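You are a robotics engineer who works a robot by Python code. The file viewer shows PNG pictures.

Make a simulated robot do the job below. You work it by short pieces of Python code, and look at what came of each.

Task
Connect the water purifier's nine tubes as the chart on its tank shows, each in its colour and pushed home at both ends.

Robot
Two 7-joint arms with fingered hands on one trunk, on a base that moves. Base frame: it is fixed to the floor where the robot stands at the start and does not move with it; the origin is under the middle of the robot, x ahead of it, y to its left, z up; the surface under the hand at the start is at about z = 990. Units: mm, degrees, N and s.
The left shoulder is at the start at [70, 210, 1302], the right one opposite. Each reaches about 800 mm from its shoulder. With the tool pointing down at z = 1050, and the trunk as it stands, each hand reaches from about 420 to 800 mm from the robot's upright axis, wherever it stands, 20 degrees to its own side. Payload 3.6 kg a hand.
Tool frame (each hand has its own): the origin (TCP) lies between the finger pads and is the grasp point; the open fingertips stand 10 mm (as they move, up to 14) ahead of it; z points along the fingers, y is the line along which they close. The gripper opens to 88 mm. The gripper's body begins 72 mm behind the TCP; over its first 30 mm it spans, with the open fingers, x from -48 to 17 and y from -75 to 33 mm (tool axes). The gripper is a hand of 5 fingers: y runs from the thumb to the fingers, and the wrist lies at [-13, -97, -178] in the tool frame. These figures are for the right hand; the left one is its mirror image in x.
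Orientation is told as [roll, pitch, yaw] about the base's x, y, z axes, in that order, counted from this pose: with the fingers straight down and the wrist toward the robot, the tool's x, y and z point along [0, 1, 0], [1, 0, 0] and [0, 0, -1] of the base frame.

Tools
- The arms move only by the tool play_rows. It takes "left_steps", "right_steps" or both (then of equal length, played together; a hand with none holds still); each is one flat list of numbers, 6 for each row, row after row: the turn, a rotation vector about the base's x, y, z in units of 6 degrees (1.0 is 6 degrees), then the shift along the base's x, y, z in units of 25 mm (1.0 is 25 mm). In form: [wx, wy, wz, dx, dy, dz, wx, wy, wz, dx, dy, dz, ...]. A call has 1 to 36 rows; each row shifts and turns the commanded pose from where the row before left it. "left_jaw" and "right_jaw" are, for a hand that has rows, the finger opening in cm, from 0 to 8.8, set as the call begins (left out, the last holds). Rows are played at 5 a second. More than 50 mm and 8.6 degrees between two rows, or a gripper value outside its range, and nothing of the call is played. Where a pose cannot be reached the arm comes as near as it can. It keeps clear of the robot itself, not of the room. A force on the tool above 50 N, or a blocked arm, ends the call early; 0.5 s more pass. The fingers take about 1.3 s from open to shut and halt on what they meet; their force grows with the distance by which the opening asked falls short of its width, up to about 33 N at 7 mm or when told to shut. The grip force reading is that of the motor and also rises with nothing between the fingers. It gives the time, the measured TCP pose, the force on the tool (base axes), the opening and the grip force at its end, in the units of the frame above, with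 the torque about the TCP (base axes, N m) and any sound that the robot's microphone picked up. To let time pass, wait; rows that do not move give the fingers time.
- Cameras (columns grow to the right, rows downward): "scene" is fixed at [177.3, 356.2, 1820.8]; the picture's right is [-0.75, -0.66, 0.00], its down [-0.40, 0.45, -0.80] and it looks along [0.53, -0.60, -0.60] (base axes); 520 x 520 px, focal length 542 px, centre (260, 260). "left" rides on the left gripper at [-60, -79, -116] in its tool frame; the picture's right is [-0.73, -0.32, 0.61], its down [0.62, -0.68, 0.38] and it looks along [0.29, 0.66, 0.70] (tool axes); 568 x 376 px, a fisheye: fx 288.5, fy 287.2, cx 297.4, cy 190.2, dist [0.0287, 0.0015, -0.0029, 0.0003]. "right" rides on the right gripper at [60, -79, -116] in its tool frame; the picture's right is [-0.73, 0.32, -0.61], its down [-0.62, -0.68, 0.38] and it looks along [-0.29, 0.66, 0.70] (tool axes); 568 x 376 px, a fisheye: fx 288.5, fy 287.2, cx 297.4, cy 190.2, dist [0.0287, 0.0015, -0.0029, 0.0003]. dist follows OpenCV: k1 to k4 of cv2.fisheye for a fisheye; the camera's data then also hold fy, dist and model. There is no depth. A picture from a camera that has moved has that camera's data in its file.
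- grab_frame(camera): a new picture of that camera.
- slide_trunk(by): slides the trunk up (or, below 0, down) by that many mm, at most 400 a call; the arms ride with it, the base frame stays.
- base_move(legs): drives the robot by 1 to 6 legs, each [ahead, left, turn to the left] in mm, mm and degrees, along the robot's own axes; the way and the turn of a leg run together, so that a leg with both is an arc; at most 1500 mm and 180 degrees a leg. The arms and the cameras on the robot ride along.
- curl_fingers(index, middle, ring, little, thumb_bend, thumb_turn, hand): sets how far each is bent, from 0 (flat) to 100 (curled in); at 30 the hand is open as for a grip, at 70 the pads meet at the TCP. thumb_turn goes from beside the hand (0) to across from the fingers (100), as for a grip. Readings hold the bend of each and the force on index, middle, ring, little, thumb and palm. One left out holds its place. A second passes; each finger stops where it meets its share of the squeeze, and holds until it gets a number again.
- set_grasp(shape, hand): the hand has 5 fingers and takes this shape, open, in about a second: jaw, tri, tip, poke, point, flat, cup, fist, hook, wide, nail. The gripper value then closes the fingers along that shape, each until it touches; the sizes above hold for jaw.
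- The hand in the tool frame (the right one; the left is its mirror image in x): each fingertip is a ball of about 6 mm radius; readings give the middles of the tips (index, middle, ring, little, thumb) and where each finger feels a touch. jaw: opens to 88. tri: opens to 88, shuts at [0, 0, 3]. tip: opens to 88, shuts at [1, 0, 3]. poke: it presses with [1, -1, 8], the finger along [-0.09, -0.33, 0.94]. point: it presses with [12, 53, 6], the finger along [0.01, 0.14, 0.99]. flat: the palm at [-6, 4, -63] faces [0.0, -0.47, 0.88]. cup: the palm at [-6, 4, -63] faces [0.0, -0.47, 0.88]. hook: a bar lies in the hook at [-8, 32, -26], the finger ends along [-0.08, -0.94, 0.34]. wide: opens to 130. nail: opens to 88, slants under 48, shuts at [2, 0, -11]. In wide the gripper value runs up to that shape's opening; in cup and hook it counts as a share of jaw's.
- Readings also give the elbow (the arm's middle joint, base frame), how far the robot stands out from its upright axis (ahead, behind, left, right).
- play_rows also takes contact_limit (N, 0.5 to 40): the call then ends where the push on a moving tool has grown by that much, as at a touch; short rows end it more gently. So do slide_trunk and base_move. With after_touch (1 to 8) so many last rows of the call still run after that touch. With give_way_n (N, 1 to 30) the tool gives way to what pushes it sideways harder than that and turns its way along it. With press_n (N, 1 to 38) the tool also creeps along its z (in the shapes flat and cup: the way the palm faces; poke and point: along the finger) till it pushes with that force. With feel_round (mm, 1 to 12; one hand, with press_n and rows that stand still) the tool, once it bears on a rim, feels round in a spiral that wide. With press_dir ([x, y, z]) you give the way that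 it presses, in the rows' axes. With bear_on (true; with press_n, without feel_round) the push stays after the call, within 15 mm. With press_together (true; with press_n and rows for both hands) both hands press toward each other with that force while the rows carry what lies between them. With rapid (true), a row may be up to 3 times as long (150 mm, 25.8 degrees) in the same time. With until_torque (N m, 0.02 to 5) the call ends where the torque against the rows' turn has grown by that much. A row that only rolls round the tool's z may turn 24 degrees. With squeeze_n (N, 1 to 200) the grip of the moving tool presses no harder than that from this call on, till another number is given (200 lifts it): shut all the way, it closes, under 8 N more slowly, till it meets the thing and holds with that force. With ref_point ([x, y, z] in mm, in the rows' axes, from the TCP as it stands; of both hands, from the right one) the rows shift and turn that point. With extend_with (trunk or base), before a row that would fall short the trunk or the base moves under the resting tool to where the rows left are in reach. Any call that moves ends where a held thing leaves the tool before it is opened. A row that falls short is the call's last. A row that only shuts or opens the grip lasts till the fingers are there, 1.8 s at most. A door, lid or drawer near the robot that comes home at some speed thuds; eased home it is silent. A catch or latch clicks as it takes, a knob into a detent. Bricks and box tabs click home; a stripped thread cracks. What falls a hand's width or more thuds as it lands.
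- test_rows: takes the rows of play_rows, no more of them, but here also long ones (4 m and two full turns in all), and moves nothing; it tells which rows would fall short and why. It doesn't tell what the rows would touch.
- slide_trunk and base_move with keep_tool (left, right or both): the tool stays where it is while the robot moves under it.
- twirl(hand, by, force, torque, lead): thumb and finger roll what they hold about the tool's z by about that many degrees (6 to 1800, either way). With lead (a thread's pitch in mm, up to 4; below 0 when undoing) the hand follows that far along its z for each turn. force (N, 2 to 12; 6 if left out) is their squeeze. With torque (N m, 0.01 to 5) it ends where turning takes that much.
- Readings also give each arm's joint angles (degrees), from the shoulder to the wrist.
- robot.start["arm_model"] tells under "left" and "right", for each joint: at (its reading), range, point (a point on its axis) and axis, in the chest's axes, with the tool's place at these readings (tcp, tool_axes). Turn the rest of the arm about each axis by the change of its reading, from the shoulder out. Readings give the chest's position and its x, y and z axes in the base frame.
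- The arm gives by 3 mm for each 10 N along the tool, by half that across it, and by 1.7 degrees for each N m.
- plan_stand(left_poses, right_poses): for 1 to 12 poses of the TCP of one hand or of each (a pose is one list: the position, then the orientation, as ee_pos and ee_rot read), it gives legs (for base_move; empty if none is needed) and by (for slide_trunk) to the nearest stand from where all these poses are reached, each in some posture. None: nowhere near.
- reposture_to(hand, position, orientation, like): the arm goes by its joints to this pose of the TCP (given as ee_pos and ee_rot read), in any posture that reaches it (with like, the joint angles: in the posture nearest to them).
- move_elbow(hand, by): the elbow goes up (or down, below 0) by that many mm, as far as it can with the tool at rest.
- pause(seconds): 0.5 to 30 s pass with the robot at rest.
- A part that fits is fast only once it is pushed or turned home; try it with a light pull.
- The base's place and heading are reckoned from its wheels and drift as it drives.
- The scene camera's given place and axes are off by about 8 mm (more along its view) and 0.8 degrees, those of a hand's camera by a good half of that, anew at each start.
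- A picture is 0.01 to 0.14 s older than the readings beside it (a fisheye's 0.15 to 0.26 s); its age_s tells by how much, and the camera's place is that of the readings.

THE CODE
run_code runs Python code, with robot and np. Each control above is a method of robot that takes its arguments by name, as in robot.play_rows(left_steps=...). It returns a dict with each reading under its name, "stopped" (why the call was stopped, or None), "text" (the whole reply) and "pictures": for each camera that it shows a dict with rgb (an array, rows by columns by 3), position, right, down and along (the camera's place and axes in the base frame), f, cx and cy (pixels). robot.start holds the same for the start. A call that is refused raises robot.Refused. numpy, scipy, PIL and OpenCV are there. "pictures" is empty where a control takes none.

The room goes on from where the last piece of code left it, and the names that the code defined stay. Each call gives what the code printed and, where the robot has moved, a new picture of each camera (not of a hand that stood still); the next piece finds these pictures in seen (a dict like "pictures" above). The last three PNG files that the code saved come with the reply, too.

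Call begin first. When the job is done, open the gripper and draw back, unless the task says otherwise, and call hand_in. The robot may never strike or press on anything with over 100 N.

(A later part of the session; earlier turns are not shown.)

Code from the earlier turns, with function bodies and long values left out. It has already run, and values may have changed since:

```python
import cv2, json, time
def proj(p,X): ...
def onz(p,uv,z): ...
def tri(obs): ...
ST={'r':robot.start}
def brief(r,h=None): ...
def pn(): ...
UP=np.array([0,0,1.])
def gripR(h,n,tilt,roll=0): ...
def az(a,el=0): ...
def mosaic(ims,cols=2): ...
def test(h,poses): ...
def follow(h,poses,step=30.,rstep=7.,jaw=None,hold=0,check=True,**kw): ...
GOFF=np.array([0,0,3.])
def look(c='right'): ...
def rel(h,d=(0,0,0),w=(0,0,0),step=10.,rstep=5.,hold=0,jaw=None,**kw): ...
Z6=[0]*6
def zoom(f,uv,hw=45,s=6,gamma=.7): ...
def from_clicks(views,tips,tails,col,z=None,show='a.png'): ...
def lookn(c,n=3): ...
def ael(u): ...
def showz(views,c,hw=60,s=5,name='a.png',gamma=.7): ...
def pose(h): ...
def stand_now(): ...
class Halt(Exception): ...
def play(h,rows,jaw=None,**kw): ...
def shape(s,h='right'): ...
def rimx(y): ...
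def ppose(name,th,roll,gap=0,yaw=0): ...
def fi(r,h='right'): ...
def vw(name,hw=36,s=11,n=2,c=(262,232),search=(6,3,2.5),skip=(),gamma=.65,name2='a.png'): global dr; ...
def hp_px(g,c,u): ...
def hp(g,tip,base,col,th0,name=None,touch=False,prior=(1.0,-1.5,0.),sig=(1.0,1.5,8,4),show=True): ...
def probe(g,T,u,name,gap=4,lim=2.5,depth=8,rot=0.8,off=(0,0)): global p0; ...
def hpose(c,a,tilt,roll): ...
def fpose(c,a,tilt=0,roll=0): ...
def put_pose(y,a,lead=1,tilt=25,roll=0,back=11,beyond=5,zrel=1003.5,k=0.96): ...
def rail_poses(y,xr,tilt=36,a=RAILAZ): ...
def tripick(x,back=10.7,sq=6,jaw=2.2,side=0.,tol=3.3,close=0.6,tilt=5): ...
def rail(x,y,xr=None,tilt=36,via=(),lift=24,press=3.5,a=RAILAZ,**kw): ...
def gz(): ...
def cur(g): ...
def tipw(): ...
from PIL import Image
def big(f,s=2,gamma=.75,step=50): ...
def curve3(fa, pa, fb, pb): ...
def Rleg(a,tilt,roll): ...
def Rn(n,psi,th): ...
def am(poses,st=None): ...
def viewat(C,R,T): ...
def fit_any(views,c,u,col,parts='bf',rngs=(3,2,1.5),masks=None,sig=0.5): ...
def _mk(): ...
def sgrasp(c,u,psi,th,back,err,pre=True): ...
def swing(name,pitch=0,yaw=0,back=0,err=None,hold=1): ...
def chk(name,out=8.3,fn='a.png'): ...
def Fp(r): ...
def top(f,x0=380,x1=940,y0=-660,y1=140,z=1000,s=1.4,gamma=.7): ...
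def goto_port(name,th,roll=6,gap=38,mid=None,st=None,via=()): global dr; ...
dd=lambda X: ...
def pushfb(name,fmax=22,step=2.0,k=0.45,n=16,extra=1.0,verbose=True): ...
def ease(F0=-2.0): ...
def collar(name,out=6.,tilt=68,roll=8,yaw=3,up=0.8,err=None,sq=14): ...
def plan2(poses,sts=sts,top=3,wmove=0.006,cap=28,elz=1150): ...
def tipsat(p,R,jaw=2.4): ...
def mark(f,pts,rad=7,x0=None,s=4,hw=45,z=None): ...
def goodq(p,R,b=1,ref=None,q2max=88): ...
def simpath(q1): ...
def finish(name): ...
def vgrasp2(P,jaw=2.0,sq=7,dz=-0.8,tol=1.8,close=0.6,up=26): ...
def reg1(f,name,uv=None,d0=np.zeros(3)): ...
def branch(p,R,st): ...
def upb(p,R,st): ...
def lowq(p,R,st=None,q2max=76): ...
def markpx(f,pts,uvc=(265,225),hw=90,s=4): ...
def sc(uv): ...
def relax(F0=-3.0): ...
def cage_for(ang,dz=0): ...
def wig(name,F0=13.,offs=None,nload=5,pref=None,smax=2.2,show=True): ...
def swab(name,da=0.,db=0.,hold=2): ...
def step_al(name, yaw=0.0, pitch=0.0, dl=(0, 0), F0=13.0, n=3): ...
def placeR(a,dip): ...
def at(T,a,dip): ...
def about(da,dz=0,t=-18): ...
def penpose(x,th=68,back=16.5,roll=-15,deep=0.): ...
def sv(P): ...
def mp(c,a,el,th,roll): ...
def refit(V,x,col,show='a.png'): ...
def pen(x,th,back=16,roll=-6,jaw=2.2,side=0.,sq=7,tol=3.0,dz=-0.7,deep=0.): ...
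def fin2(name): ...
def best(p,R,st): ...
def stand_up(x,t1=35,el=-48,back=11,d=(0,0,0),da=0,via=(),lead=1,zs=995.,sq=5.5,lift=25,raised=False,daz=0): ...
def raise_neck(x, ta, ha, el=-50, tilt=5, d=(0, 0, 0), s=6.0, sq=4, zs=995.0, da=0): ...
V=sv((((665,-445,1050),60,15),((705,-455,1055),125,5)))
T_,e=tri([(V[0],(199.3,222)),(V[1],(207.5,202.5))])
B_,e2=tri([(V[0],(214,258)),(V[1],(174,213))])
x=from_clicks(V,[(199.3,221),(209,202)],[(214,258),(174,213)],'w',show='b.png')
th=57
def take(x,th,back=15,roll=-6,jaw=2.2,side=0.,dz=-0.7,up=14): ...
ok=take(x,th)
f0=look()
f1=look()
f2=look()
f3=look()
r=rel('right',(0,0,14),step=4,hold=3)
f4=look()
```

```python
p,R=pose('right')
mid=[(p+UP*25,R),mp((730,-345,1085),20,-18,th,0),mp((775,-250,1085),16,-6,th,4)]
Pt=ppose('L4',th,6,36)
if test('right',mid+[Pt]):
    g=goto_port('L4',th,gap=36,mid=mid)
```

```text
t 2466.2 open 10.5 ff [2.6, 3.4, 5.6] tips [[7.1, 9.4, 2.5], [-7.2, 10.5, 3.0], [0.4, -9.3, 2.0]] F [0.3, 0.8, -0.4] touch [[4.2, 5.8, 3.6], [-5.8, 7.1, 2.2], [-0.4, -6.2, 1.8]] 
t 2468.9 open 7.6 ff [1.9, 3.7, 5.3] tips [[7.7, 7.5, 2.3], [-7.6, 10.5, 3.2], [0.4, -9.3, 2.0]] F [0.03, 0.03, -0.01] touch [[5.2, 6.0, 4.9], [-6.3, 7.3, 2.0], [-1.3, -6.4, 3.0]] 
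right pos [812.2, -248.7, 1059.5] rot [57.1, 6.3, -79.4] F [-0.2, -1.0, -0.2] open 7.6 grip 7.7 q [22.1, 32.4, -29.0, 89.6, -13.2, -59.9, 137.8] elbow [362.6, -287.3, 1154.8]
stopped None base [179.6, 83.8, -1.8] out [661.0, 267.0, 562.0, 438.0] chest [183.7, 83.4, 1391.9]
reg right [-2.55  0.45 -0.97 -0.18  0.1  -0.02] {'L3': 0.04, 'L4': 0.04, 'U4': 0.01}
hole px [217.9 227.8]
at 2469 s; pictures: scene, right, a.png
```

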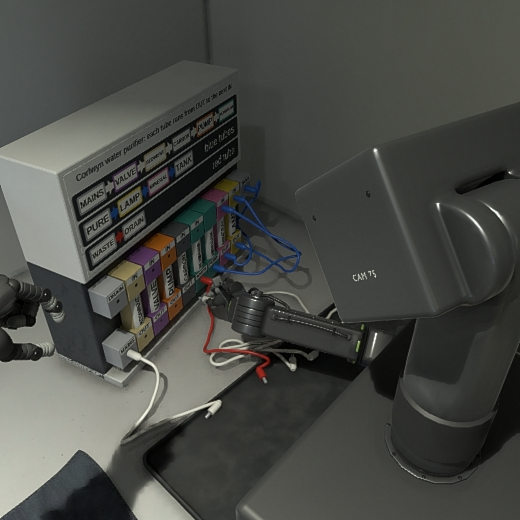

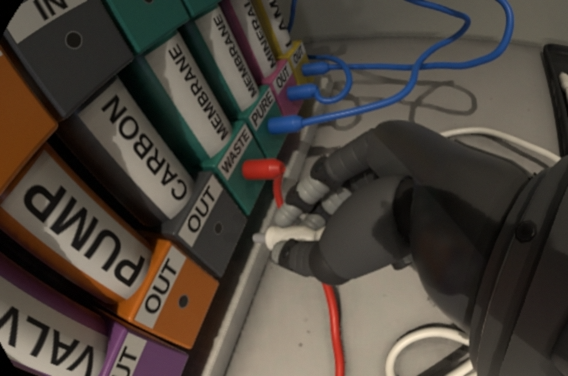

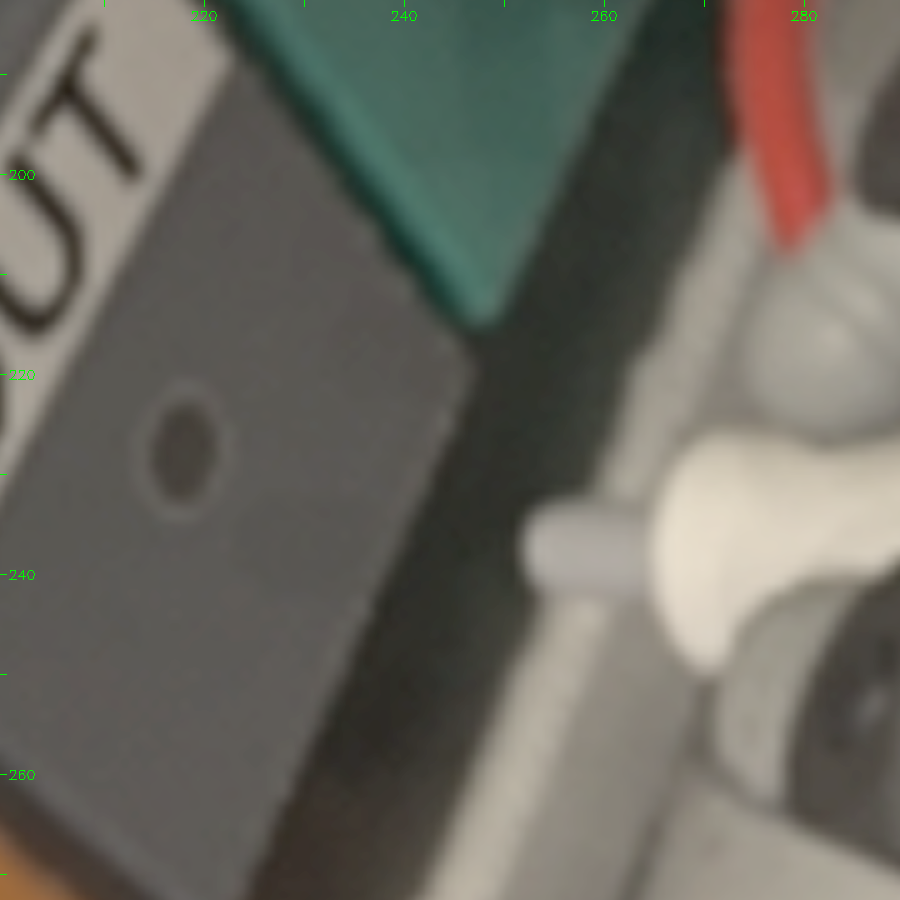

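```python
T,u=hp(g,(251.6,237.4),(264.5,237.7),'w',59,'L4',prior=(0.6,-2.0,0),sig=(0.9,1.0,8,6))
g=probe(g,T,u,'L4',rot=0.9)
```

```text
front,ey,ev,th,yaw [14.   0.5 -2.1 61.2 -2.2] cost 0.2 nE 0 apex [251.6 237.4] base [264.5 237.7]
tip rel port (n,r,up): [-23.74  -1.02  -5.31] axis az/el err [ 2.4 -4. ]
adv 4.9 F(n,r,z) [-1.4 -0.7  0.3] ff [1.3, 3.7, 0.1, 0.0, 5.3, 0.0] stop 
t 2473.1 open 9.2 ff [1.3, 3.7, 5.3] tips [[7.7, 7.5, 2.3], [-7.6, 10.5, 3.2], [-0.5, -9.7, 2.2]] F [-1.5, 0.4, 0.3] touch [[5.1, 5.0, 4.0], [-7.1, 7.3, 2.4], [-0.8, -6.5, 3.5]] stopped in row 11 (right 
reg right [-3.7   0.35 -0.79 -0.05  0.02  0.01] {'L3': 0.0, 'U4': 0.0}
hole px [258.7 239.8]
at 2473 s; pictures: scene, right, b.png, a.png
```

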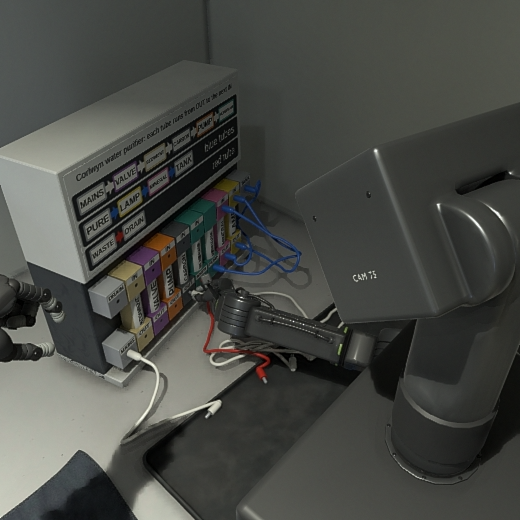

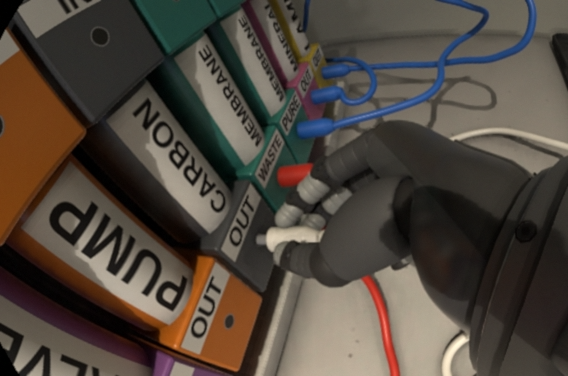

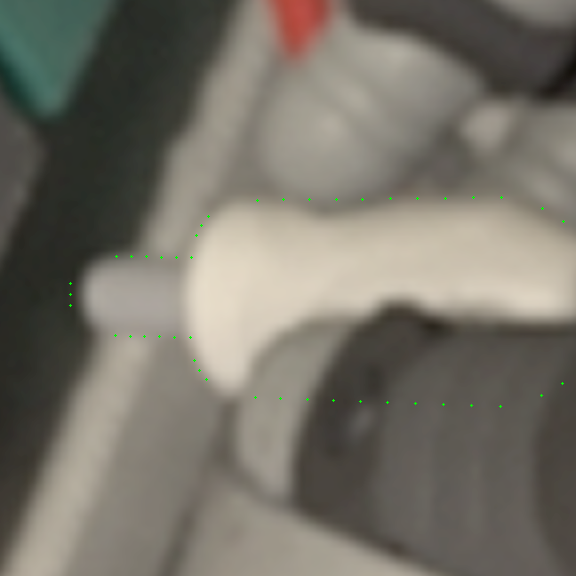

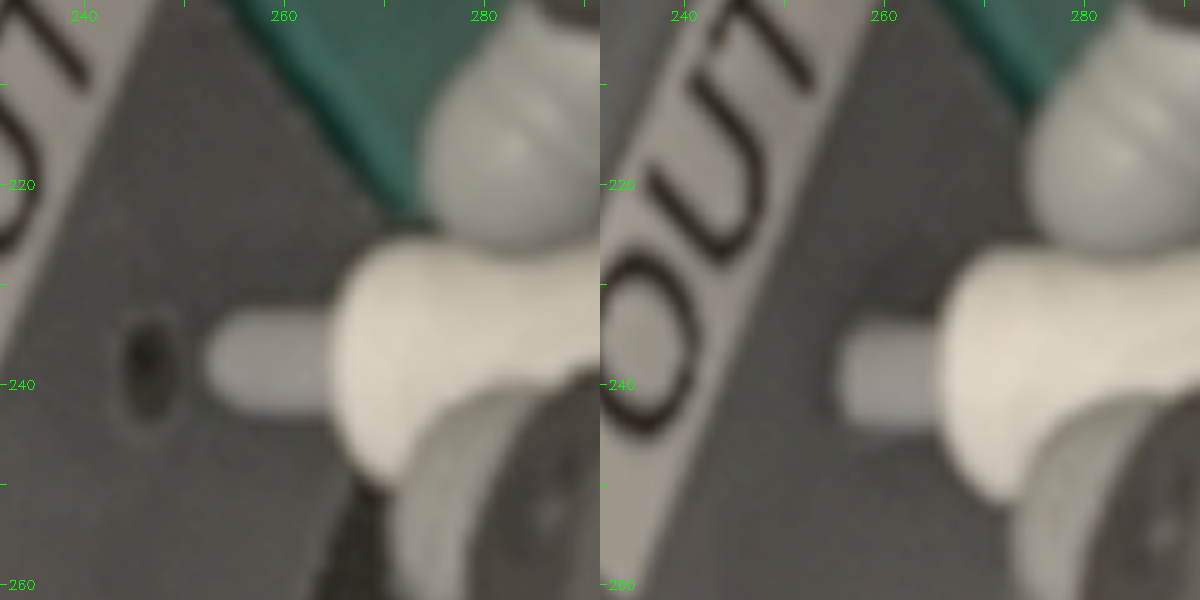

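```python
r=rel('right',pn()*1.2-UP*0.6,step=2,hold=1); fi(r)
r=play('right',[Z6]*3,jaw=0.3,squeeze_n=12); fi(r)
ok=wig('L4',F0=10,offs=[],nload=3,smax=3.0)
g=chk('L4',out=5,fn='b.png'); fi(ST['r'])
```

```text
t 2474.1 open 9.6 ff [2.0, 4.0, 6.0] tips [[7.7, 7.5, 2.3], [-8.6, 9.8, 1.6], [0.4, -9.9, 1.7]] F [-2.2, -0.4, 1.1] touch [[5.3, 4.7, 4.6], [-6.3, 6.7, 1.4], [-1.0, -5.9, 2.1]] 
t 2474.9 open 8.8 ff [3.7, 6.1, 10.3] tips [[8.2, 6.8, 2.9], [-8.3, 10.0, 2.8], [0.5, -9.2, 2.2]] F [-2.52, 0.38, 0.42] touch [[5.4, 4.5, 4.0], [-7.2, 6.6, 1.6], [-1.2, -6.4, 2.0]] 
(0, 0) n,a,b [ 3.   0.3 -0.6] F [-3.8 -0.6  0.9] ff [4.4, 6.3, 10.9] op 8.7
(0, 0) n,a,b [ 5.3  0.3 -0.6] F [-6.  -1.1  1.6] ff [4.2, 6.8, 11.4] op 8.6
(0, 0) n,a,b [ 6.4  0.1 -0.2] F [-8.4 -1.2  0.8] ff [4.9, 7.8, 11.7] op 8.7
NO SNAP L4 t 2477.8
t 2477.8 open 8.7 ff [4.9, 7.8, 11.7] tips [[7.0, 7.0, 2.2], [-8.7, 10.3, 1.7], [-0.8, -10.5, 1.8]] F [-8.48, -0.39, 0.78] touch [[4.0, 3.7, 3.3], [-5.7, 7.2, 1.2], [-0.7, -6.4, 1.8]]
at 2478 s; pictures: scene, right, a.png, b.png
```

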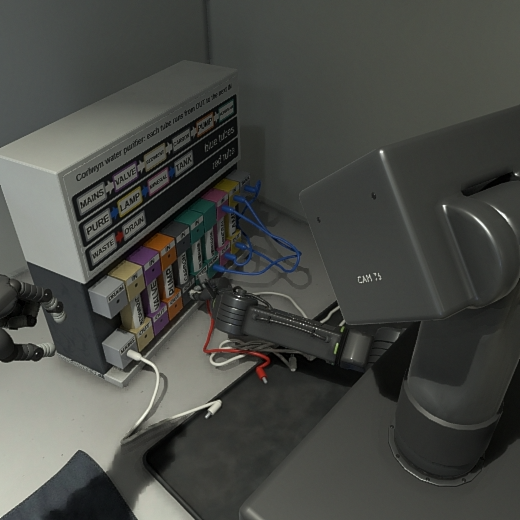

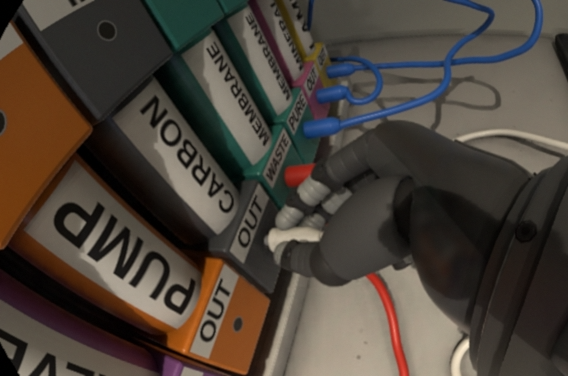

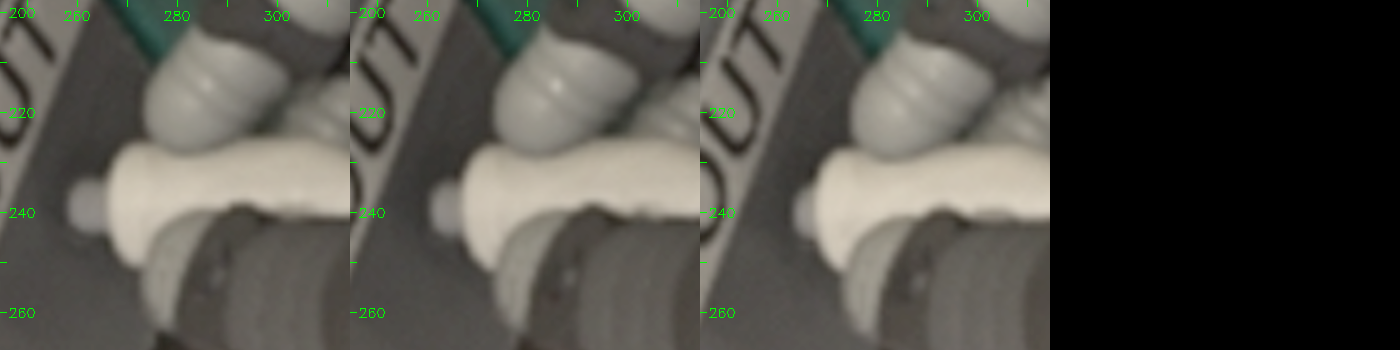

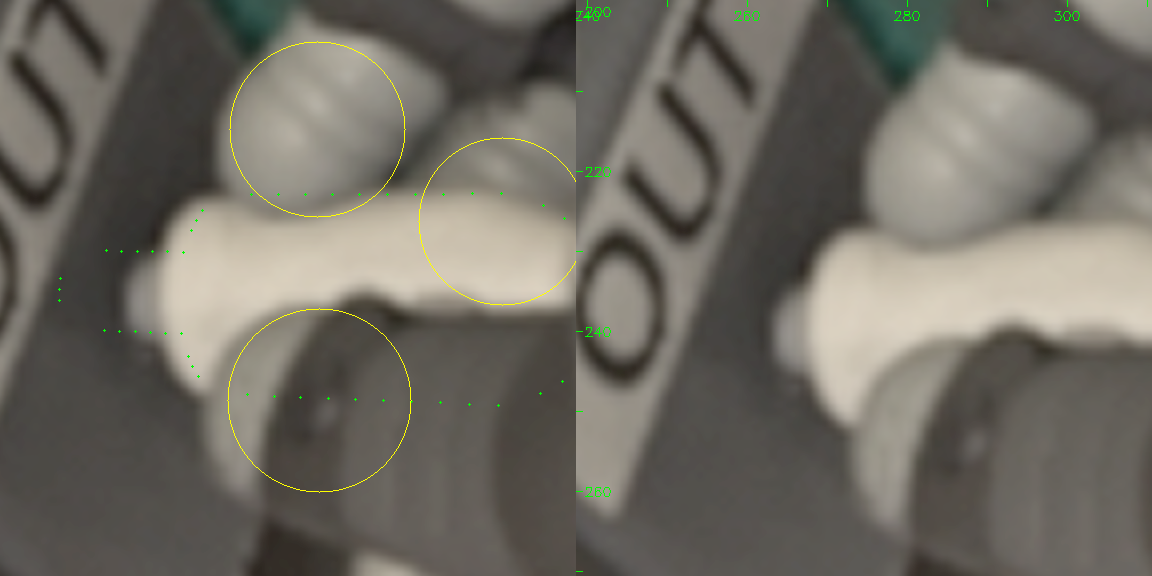

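```python
ok=wig('L4',F0=13.5,offs=[],nload=4,smax=2.3,pref=ST['pref'])
if ok: g=fin2('L4')
else:
    relax(); r=play('right',[Z6]*4,jaw=2.8,squeeze_n=200); fi(r)
    g=vw('L4',c=(275,235),hw=40,s=9,name2='b.png',skip=('L4',))
```

```text
(0, 0) n,a,b [ 4.7 -0.8 -0.3] F [-10.5  -2.4   0.5] ff [5.4, 8.2, 13.0] op 9.2
(0, 0) n,a,b [ 6.2  0.2 -0.4] F [-12.5  -2.4   1.8] ff [5.9, 7.7, 13.4] op 9.1
(0, 0) n,a,b [ 6.5  0.1 -0.3] F [-13.1  -2.1   2.2] ff [6.0, 7.9, 13.3] op 9.1
HEARD snap
(0, 0) n,a,b [ 7.2  0.2 -0.4] F [-10.3  -2.2   1.4] ff [6.1, 7.4, 12.6] op 9.1
SEATED L4 t 2481.2
final [-9.7 -3.4  1. ] [5.1, 7.6, 0.0, 0.0, 13.1, 0.1]
final [-11.2  -3.6   1.2] [5.2, 7.7, 0.0, 0.0, 13.2, 0.1]
eased [-1.8 -2.   1.4]
reg right [-1.09  1.01 -2.71 -0.16  0.01 -0.14] {'L3': 0.02, 'U3': 0.03, 'U4': 0.06, 'U5': 0.02}
at 2489 s; pictures: scene, right, a.png, b.png
```

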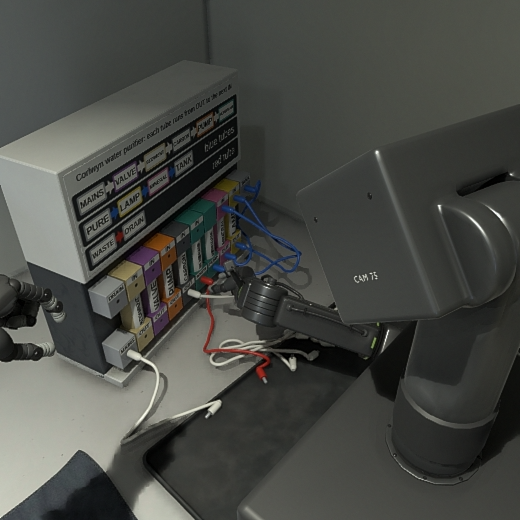

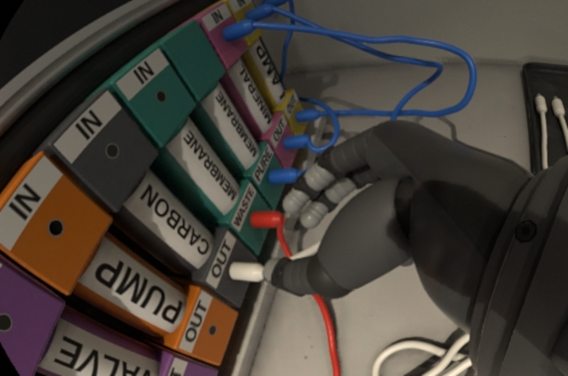

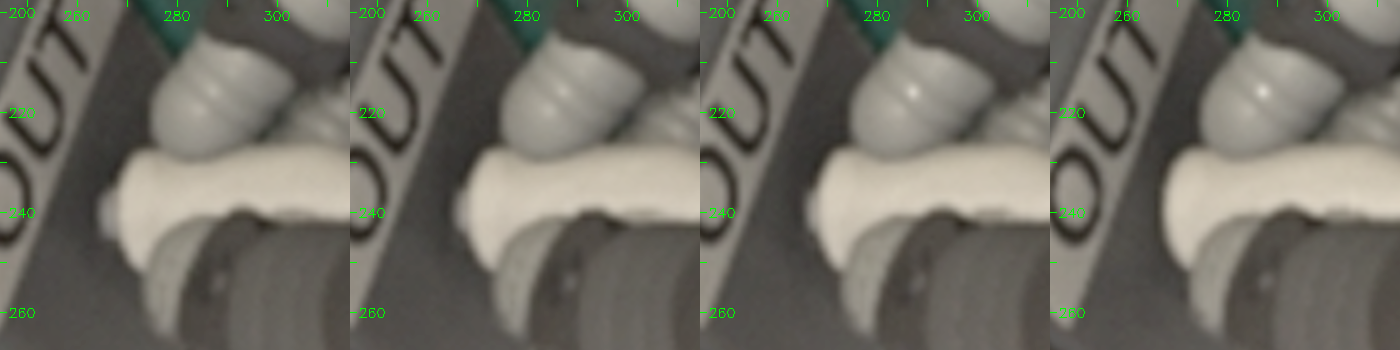

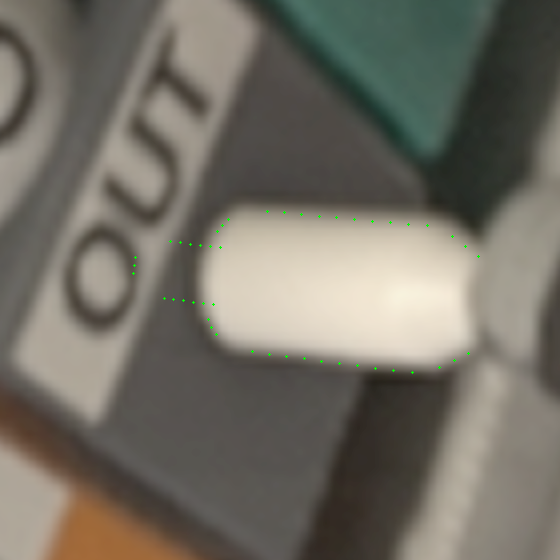

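```python
p,R=pose('right')
r=follow('right',[(p+np.array([-40,0,30]),R),hpose((720,-300,1130),60,20,0)],step=20)
V=sv((((700,-330,1110),75,8),((660,-400,1100),110,5)))
brief(ST['r'],'right')
Image.fromarray(mosaic([big(v,1.6) for v in V],1)).save('a.png')
Image.fromarray(mosaic([top(v,500,880,-540,-60,1000,1.6) for v in V],2)).save('c.png')
```

```text
right pos [634.8, -418.3, 1101.7] rot [5.2, -0.1, 17.8] F [0.3, -0.3, -0.5] open 27.7 grip 0.1 q [16.0, 85.1, -31.5, 86.9, 110.0, -42.5, -31.7] elbow [270.0, -433.5, 1357.6]
stopped None base [179.6, 83.8, -1.8] out [523.0, 267.0, 561.0, 600.0] chest [182.6, 82.0, 1391.6]
at 2496 s; pictures: scene, right, a.png, c.png
```

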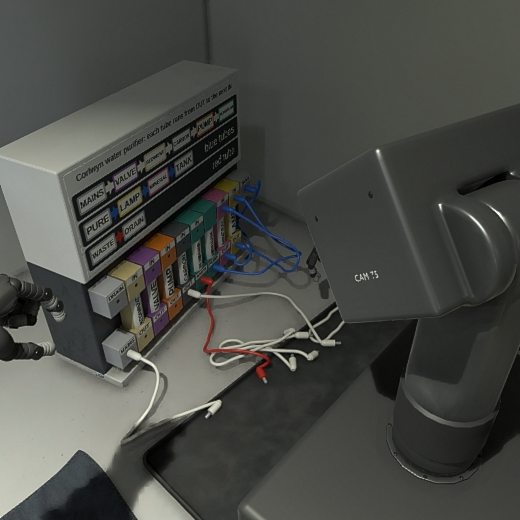

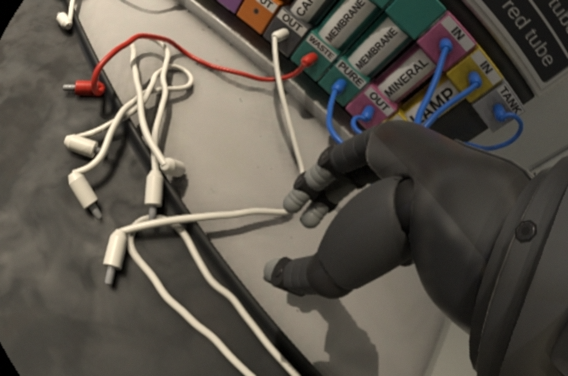

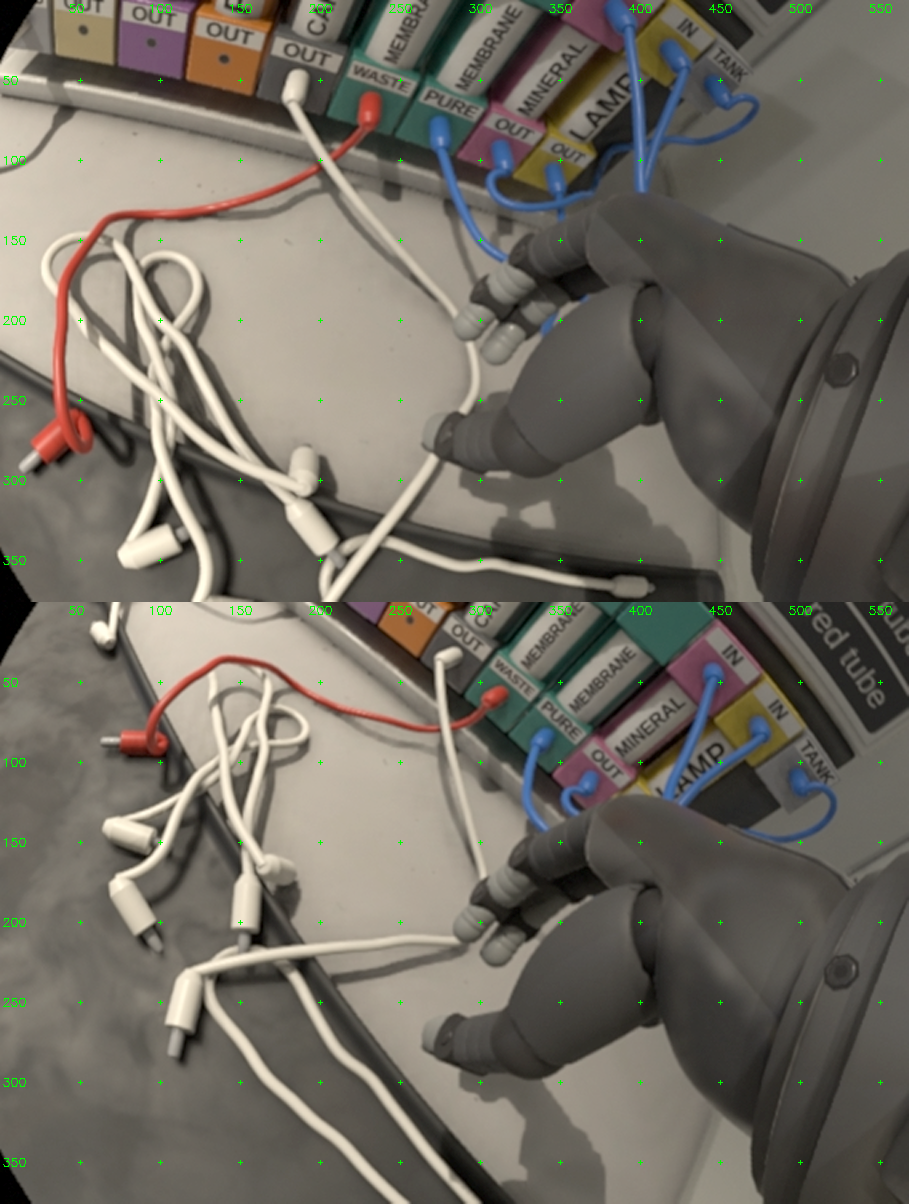

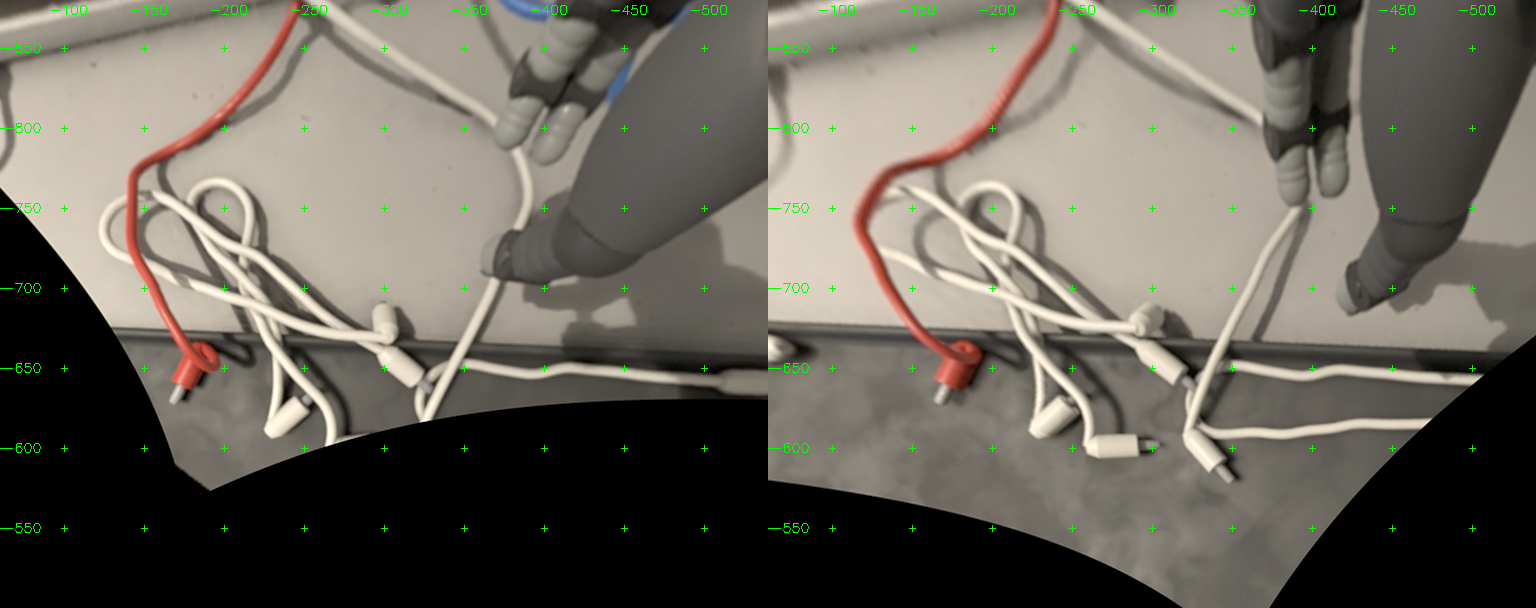

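```python
for y in (-390,-420):
    print(y,[(a,t,best(*hpose((684,y,1005),a,t,0),stand_now())) for a in (180,190) for t in (-5,-15,-22)])
play('right',[Z6],squeeze_n=200); shape('tip'); play('right',[Z6]*2,jaw=2.4)
V=sv((((650,-500,1058),125,-8),((625,-535,1058),80,-8)))
brief(ST['r'],'right')
showz(V,np.array([612,-515,1002.]),hw=75,s=4)
```

```text
-390 [(180, -5, 1), (180, -15, 13), (180, -22, 18), (190, -5, -50), (190, -15, 4), (190, -22, 9)]
-420 [(180, -5, -50), (180, -15, 5), (180, -22, 12), (190, -5, -50), (190, -15, -50), (190, -22, -2)]
right pos [593.6, -554.3, 1061.3] rot [-8.4, -0.1, -12.2] F [-0.9, -0.6, -0.1] open 23.9 grip 0.2 q [3.6, 91.5, -34.6, 82.0, 79.1, -23.0, 11.1] elbow [259.3, -437.5, 1387.4]
stopped None base [179.6, 83.8, -1.8] out [475.0, 267.0, 560.0, 667.0] chest [182.2, 81.6, 1391.5]
at 2503 s; pictures: scene, right, a.png
```

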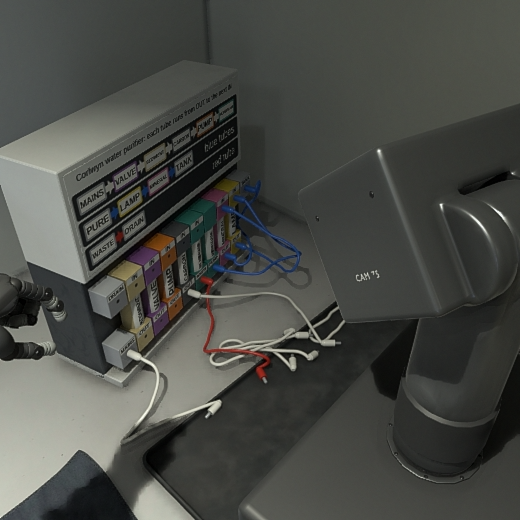

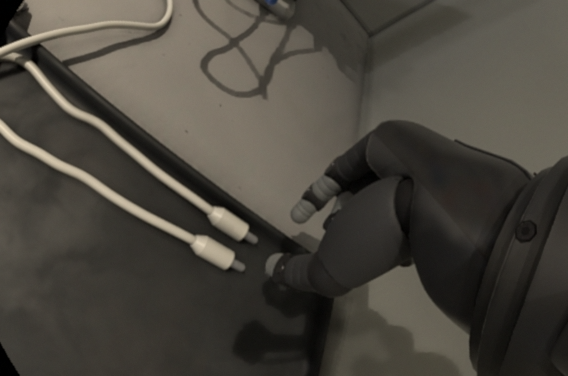

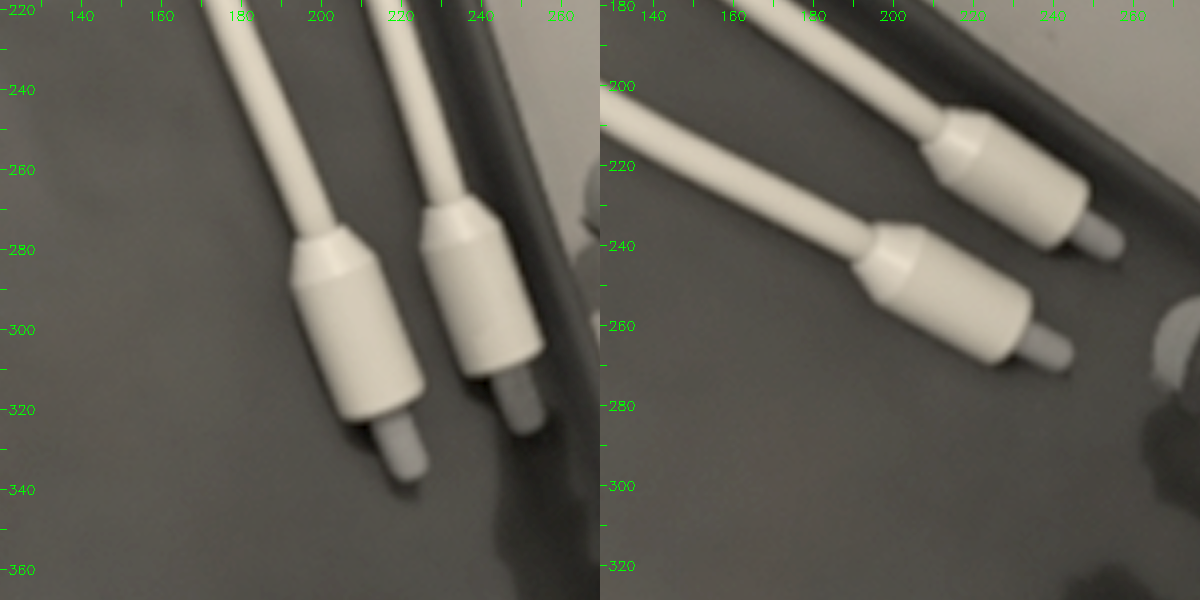

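```python
x=from_clicks(V,[(223,337),(245,268)],[(200,275),(193,240)],'w',show='b.png')
xo=from_clicks(V,[(252,326),(257,241)],[(231,268),(210,210)],'w',show=None)
x[2]=1002; x[4]=0
def neck_pose(x,ta,ha,tilt=0,s=7.,side=0.):
    tail=x[:3]-28*az(x[3],x[4]); c=tail+s*az(ta); c[2]=tail[2]-0.5; R=gripR('right',az(ha),tilt,0); return c-R@GOFF+side*R[:,1],R
P0=neck_pose(x,88,88,-5); print(np.round(tipsat(*P0,1.2),1))
path=[hpose(c,a,t,0) for c,a,t in (((600,-490,1060),90,-5),((520,-485,1160),100,0),((450,-485,1220),115,0),((490,-465,1185),150,-10),((550,-440,1110),180,-18),((600,-410,1050),190,-20),((600,-410,1015),190,-20))]
print([best(p,R,stand_now()) for p,R in [P0]+path]); print(test('right',[(P0[0]+UP*25,P0[1]),P0]+path))
am(path)
```

```text
len 42.4 plug [ 617.1 -533.5 1002.8  -89.6   -3.3] [47, 47] 0.39
len 42.8 plug [ 640.4 -536.9 1003.2  -90.4   -3. ] [47, 47] 0.37
[[ 629.9 -492.  1000.9]
 [ 629.5 -505.9 1002.1]
 [ 604.7 -498.1 1001.5]]
[62, 52, -50, -50, -50, 13, 14, 14]
True
[ 600. -490. 1063.] (40, [-22, 106, -28, 90, -30, 5, 132], [311, -419, 1451]) (51, [31, 96, -66, 90, 97, -18, -9], [266, -429, 1404])
[ 520. -485. 1163.] (32, [57, 115, -82, 100, -53, 36, 136], [175, -412, 1451]) (33, [75, 114, -91, 100, 116, -42, -37], [163, -413, 1417])
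[ 450. -485. 1223.] (22, [68, 125, -81, 100, -46, 58, 117], [120, -390, 1453]) (22, [68, 125, -81, 100, 134, -58, -63], [120, -390, 1453])
[ 490. -465. 1188.] (26, [20, 121, -63, 94, -9, 55, 58], [224, -398, 1524]) (19, [57, 115, -78, 94, 143, -62, -102], [177, -412, 1454])
[ 549. -440. 1113.] (20, [-24, 112, -30, 80, -1, 61, 25], [324, -410, 1477]) (14, [28, 97, -57, 80, 148, -67, -134], [266, -429, 1413])
[ 599. -410. 1053.] (14, [87, 80, -122, 68, -30, 67, 35], [334, -419, 1374]) (14, [87, 80, -122, 68, 150, -67, -145], [334, -419, 1374])
[ 599. -410. 1018.] (16, [82, 76, -125, 63, -23, 65, 28], [355, -413, 1363]) (14, [61, 78, -96, 63, 147, -67, -146], [340, -415, 1345])
at 2503 s; pictures: scene, b.png
```

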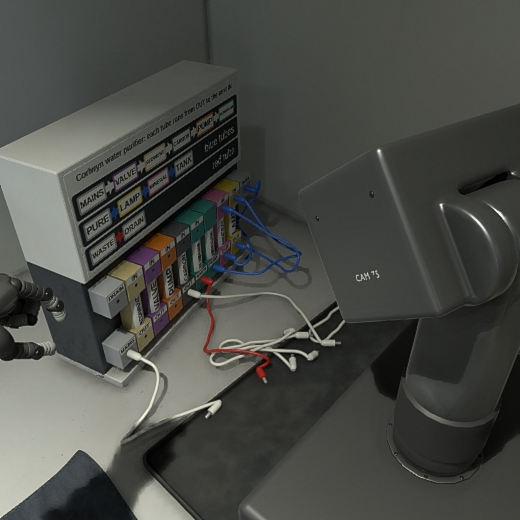

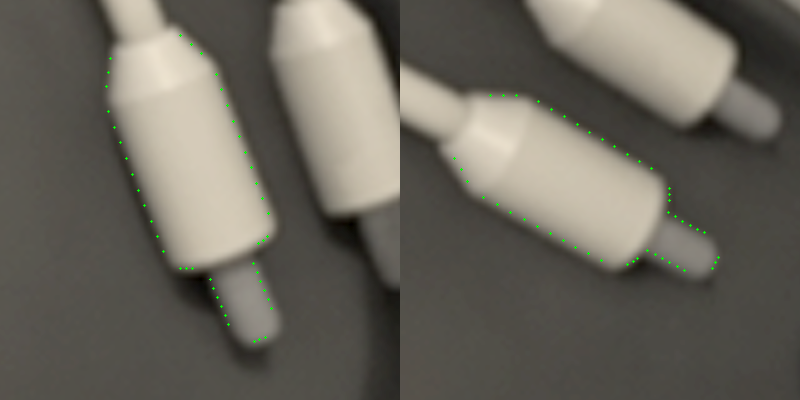

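```python
def neck_cage(P,jaw=1.6,sq=5,up=20):
    p,R=P
    if ST['r']['right_shape']!='tip': play('right',[Z6],squeeze_n=200); shape('tip'); play('right',[Z6]*3,jaw=jaw)
    r=follow('right',[(p+UP*30,R),(p+UP*13,R)],hold=1,jaw=jaw)
    r=rel('right',(0,0,-19),step=1.5,contact_limit=2.5); e=pose('right')[0][2]-p[2]; print('z-want',round(e,1)); f0=look()
    if e>3.5: Image.fromarray(zoom(f0,(280,235),50,6,.7)).save('a.png'); raise Halt('too high')
    r=play('right',[Z6]*7,jaw=0,squeeze_n=sq,press_n=2.0,press_dir=[0,0,-1]); fi(r); f1=look()
    r=rel('right',(0,0,up),step=6,hold=2); fi(r); f2=look()
    Image.fromarray(mosaic([zoom(f,(285,240),55,4,.7) for f in (f0,f1,f2)],3)).save('a.png')
try: neck_cage(neck_pose(x,88,88,-3,7,side=-0.8),jaw=1.2,up=40)
except Halt as e: print(e)
```

```text
z-want -0.5
t 2509.3 open 0.0 ff [0.1, 0.1, 1.0] tips [[1.0, 6.6, 4.9], [-6.5, -2.9, -47.8], [0.5, -7.0, 3.3]] F [-0.13, 0.61, 2.14] touch [[2.1, -10.9, 10.4]] 
t 2511.3 open 0.0 ff [0.0, 0.1, 0.0] tips [[1.0, 6.6, 4.9], [-6.5, -2.9, -47.8], [0.5, -7.0, 3.3]] F [0.08, 0.46, -0.21] touch []
at 2511 s; pictures: scene, right, a.png
```

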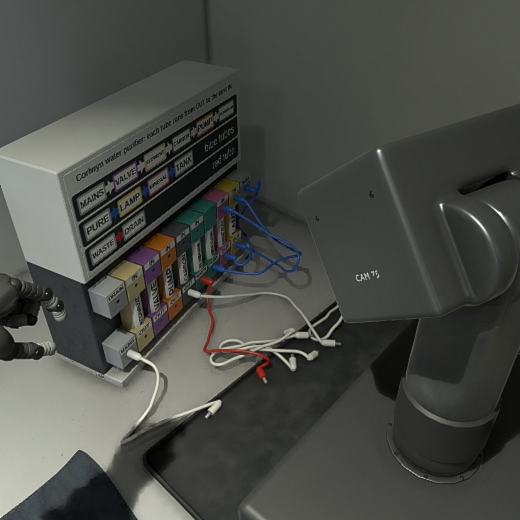

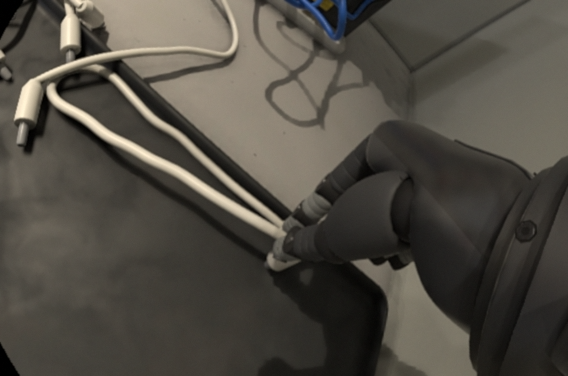

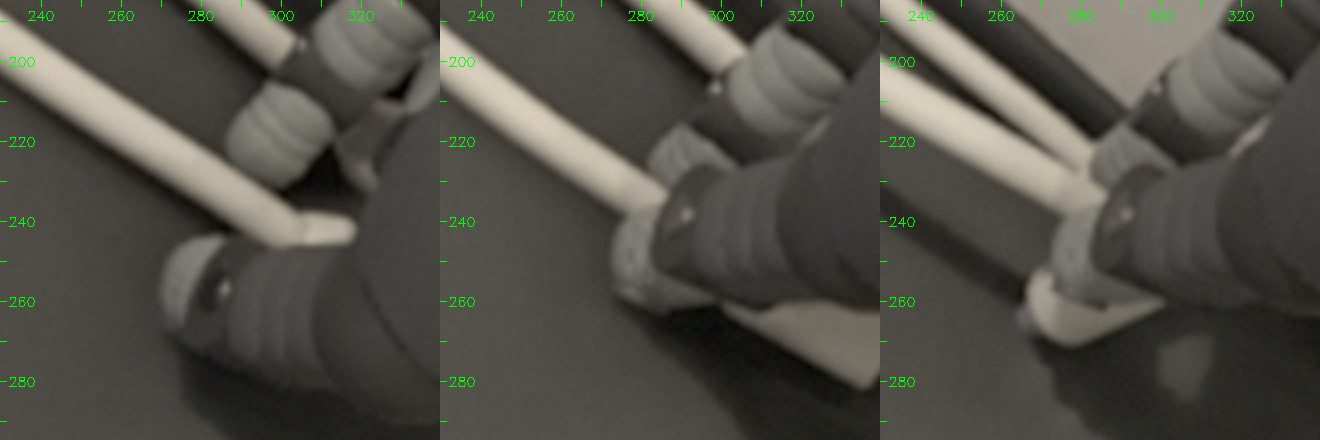

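```python
fr=[]
def lz():
    f=lookn('left',3); return cv2.resize(f['rgb'][140:376,330:568],None,fx=2,fy=2,interpolation=cv2.INTER_CUBIC)
for k in (path[:2],path[2:3],path[3:4]):
    r=follow('right',k,step=20,hold=2); fr.append(lz()); fr.append(cv2.resize(look()['rgb'],None,fx=1.25,fy=1.25))
brief(r,'right')
Image.fromarray(mosaic(fr[0::2],3)).save('a.png'); Image.fromarray(mosaic(fr[1::2],2)).save('b.png')
```

```text
right pos [460.4, -477.4, 1189.2] rot [-10.2, 0.1, 57.9] F [-0.7, 0.6, -0.3] open 0.0 grip 4.8 q [63.2, 115.3, -80.9, 95.6, 139.5, -62.9, -98.7] elbow [143.8, -416.3, 1446.9]
stopped None base [179.6, 83.8, -1.8] out [457.0, 267.0, 560.0, 686.0] chest [181.5, 81.9, 1390.1]
at 2521 s; pictures: scene, right, a.png, b.png
```

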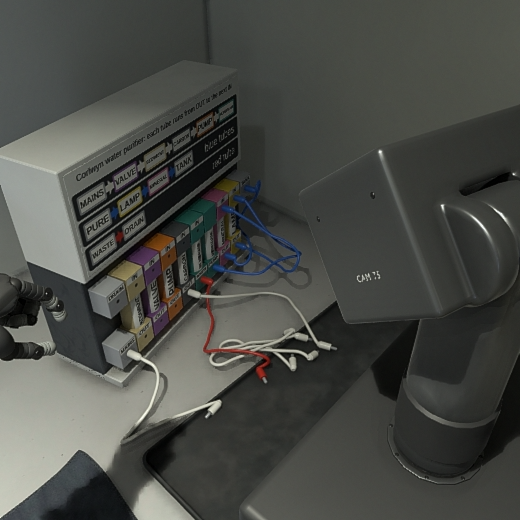

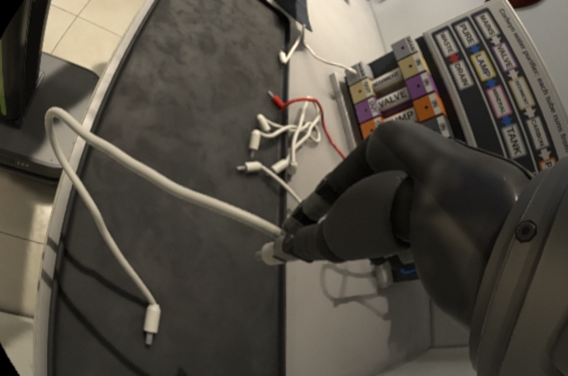

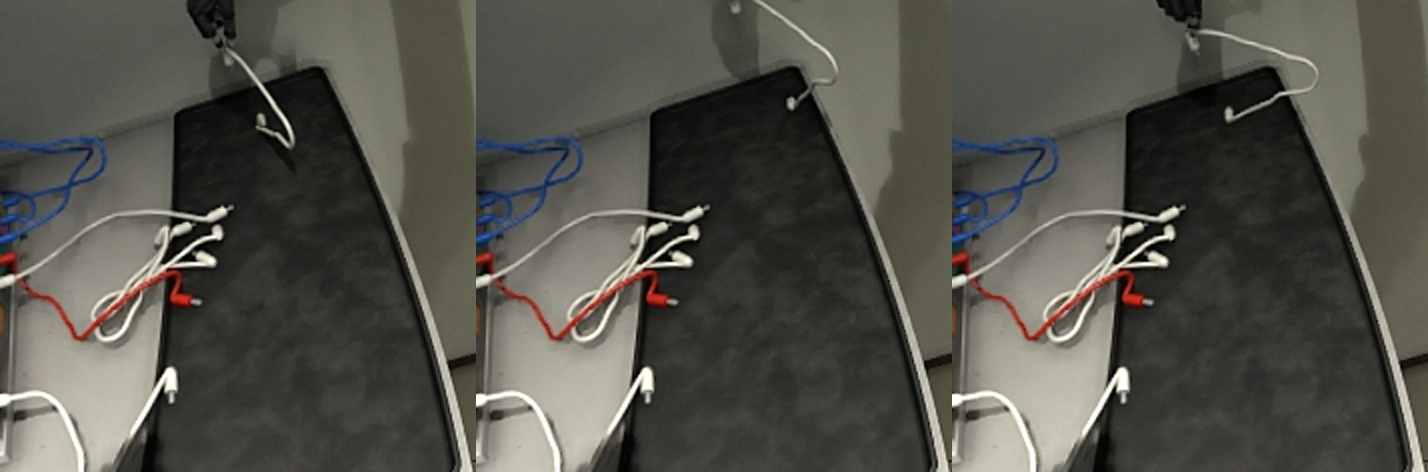

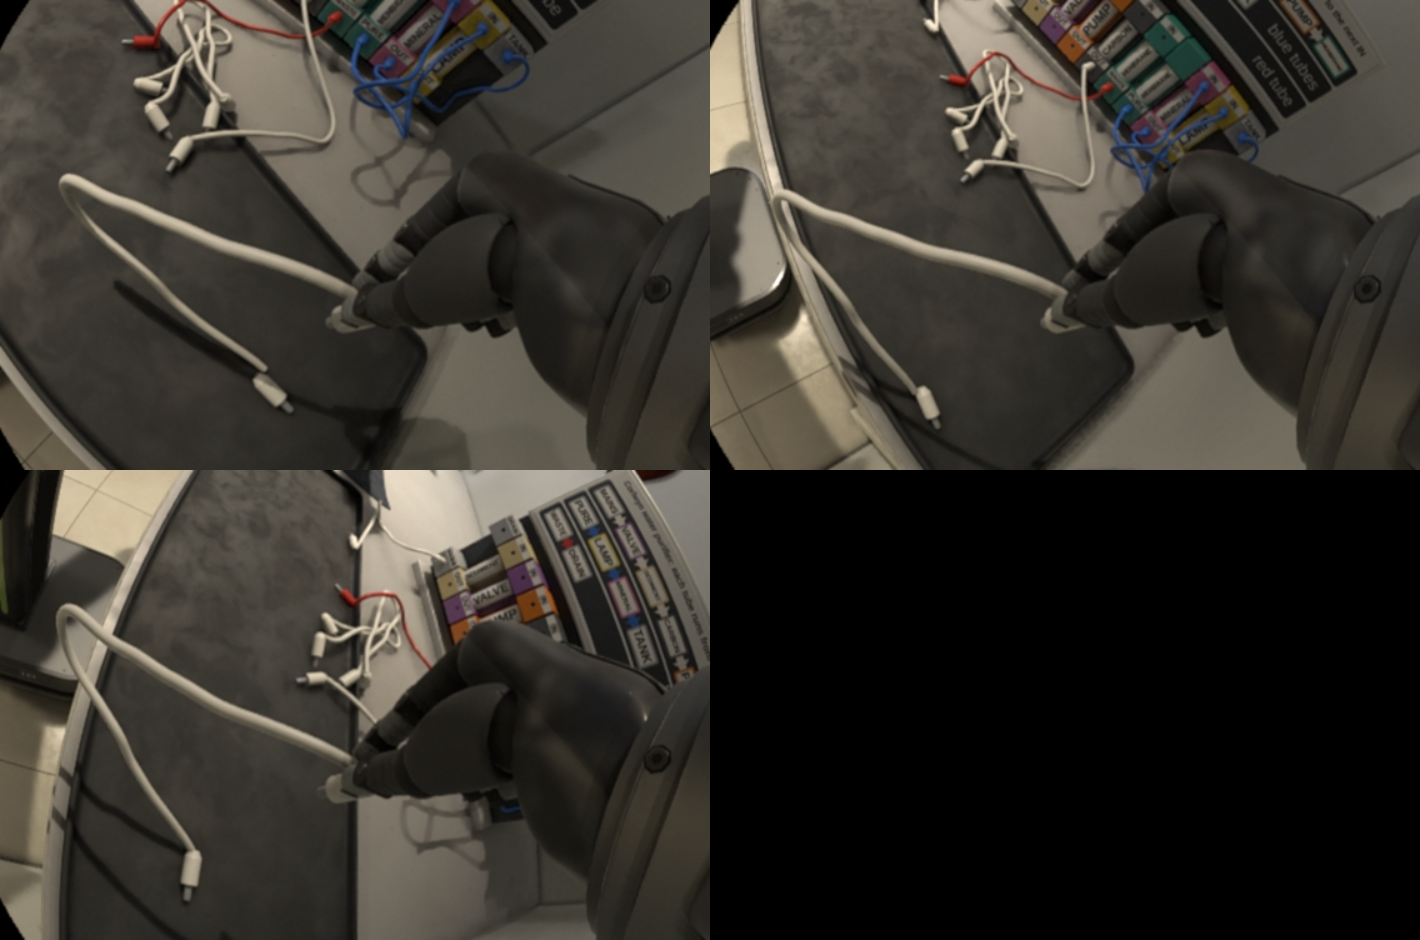

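```python
def tl(tail,h,t,s=8.,up=7.):
    # hand pose that puts the caged plug's tail at 'tail' (plug on the hand's back side)
    R=gripR('right',az(h),t,0); c=np.array(tail,float)+s*az(h)-UP*up; return c-R@GOFF,R
path2=[tl((570,-440,1130),168,-15),tl((660,-415,1080),170,-22),tl((728,-398,1050),170,-24),tl((728,-398,1036),170,-24),tl((706,-404,1023),170,-22),tl((686,-410,1012),170,-20)]
print([best(p,R,stand_now()) for p,R in path2],test('right',path2))
r=follow('right',path2[:3],step=18,hold=4); brief(r,'right'); f0=look(); l0=lookn('left',3)
Image.fromarray(mosaic([zoom(f0,(280,245),55,5,.7),zoom(l0,proj(l0,np.array([715,-400,1025.]))[0],55,5,.8)],2)).save('a.png')
```

```text
[17, 24, 24, 24, 23, 22] True
right pos [690.9, -416.9, 1044.8] rot [-23.8, -0.1, 78.3] F [-0.4, -0.2, 0.5] open 0.0 grip 5.1 q [60.4, 68.7, -82.6, 58.1, 139.9, -55.7, -124.0] elbow [356.8, -408.0, 1323.9]
stopped None base [179.6, 83.8, -1.8] out [558.0, 267.0, 561.0, 631.0] chest [183.1, 82.6, 1391.4]
at 2527 s; pictures: scene, right, a.png
```

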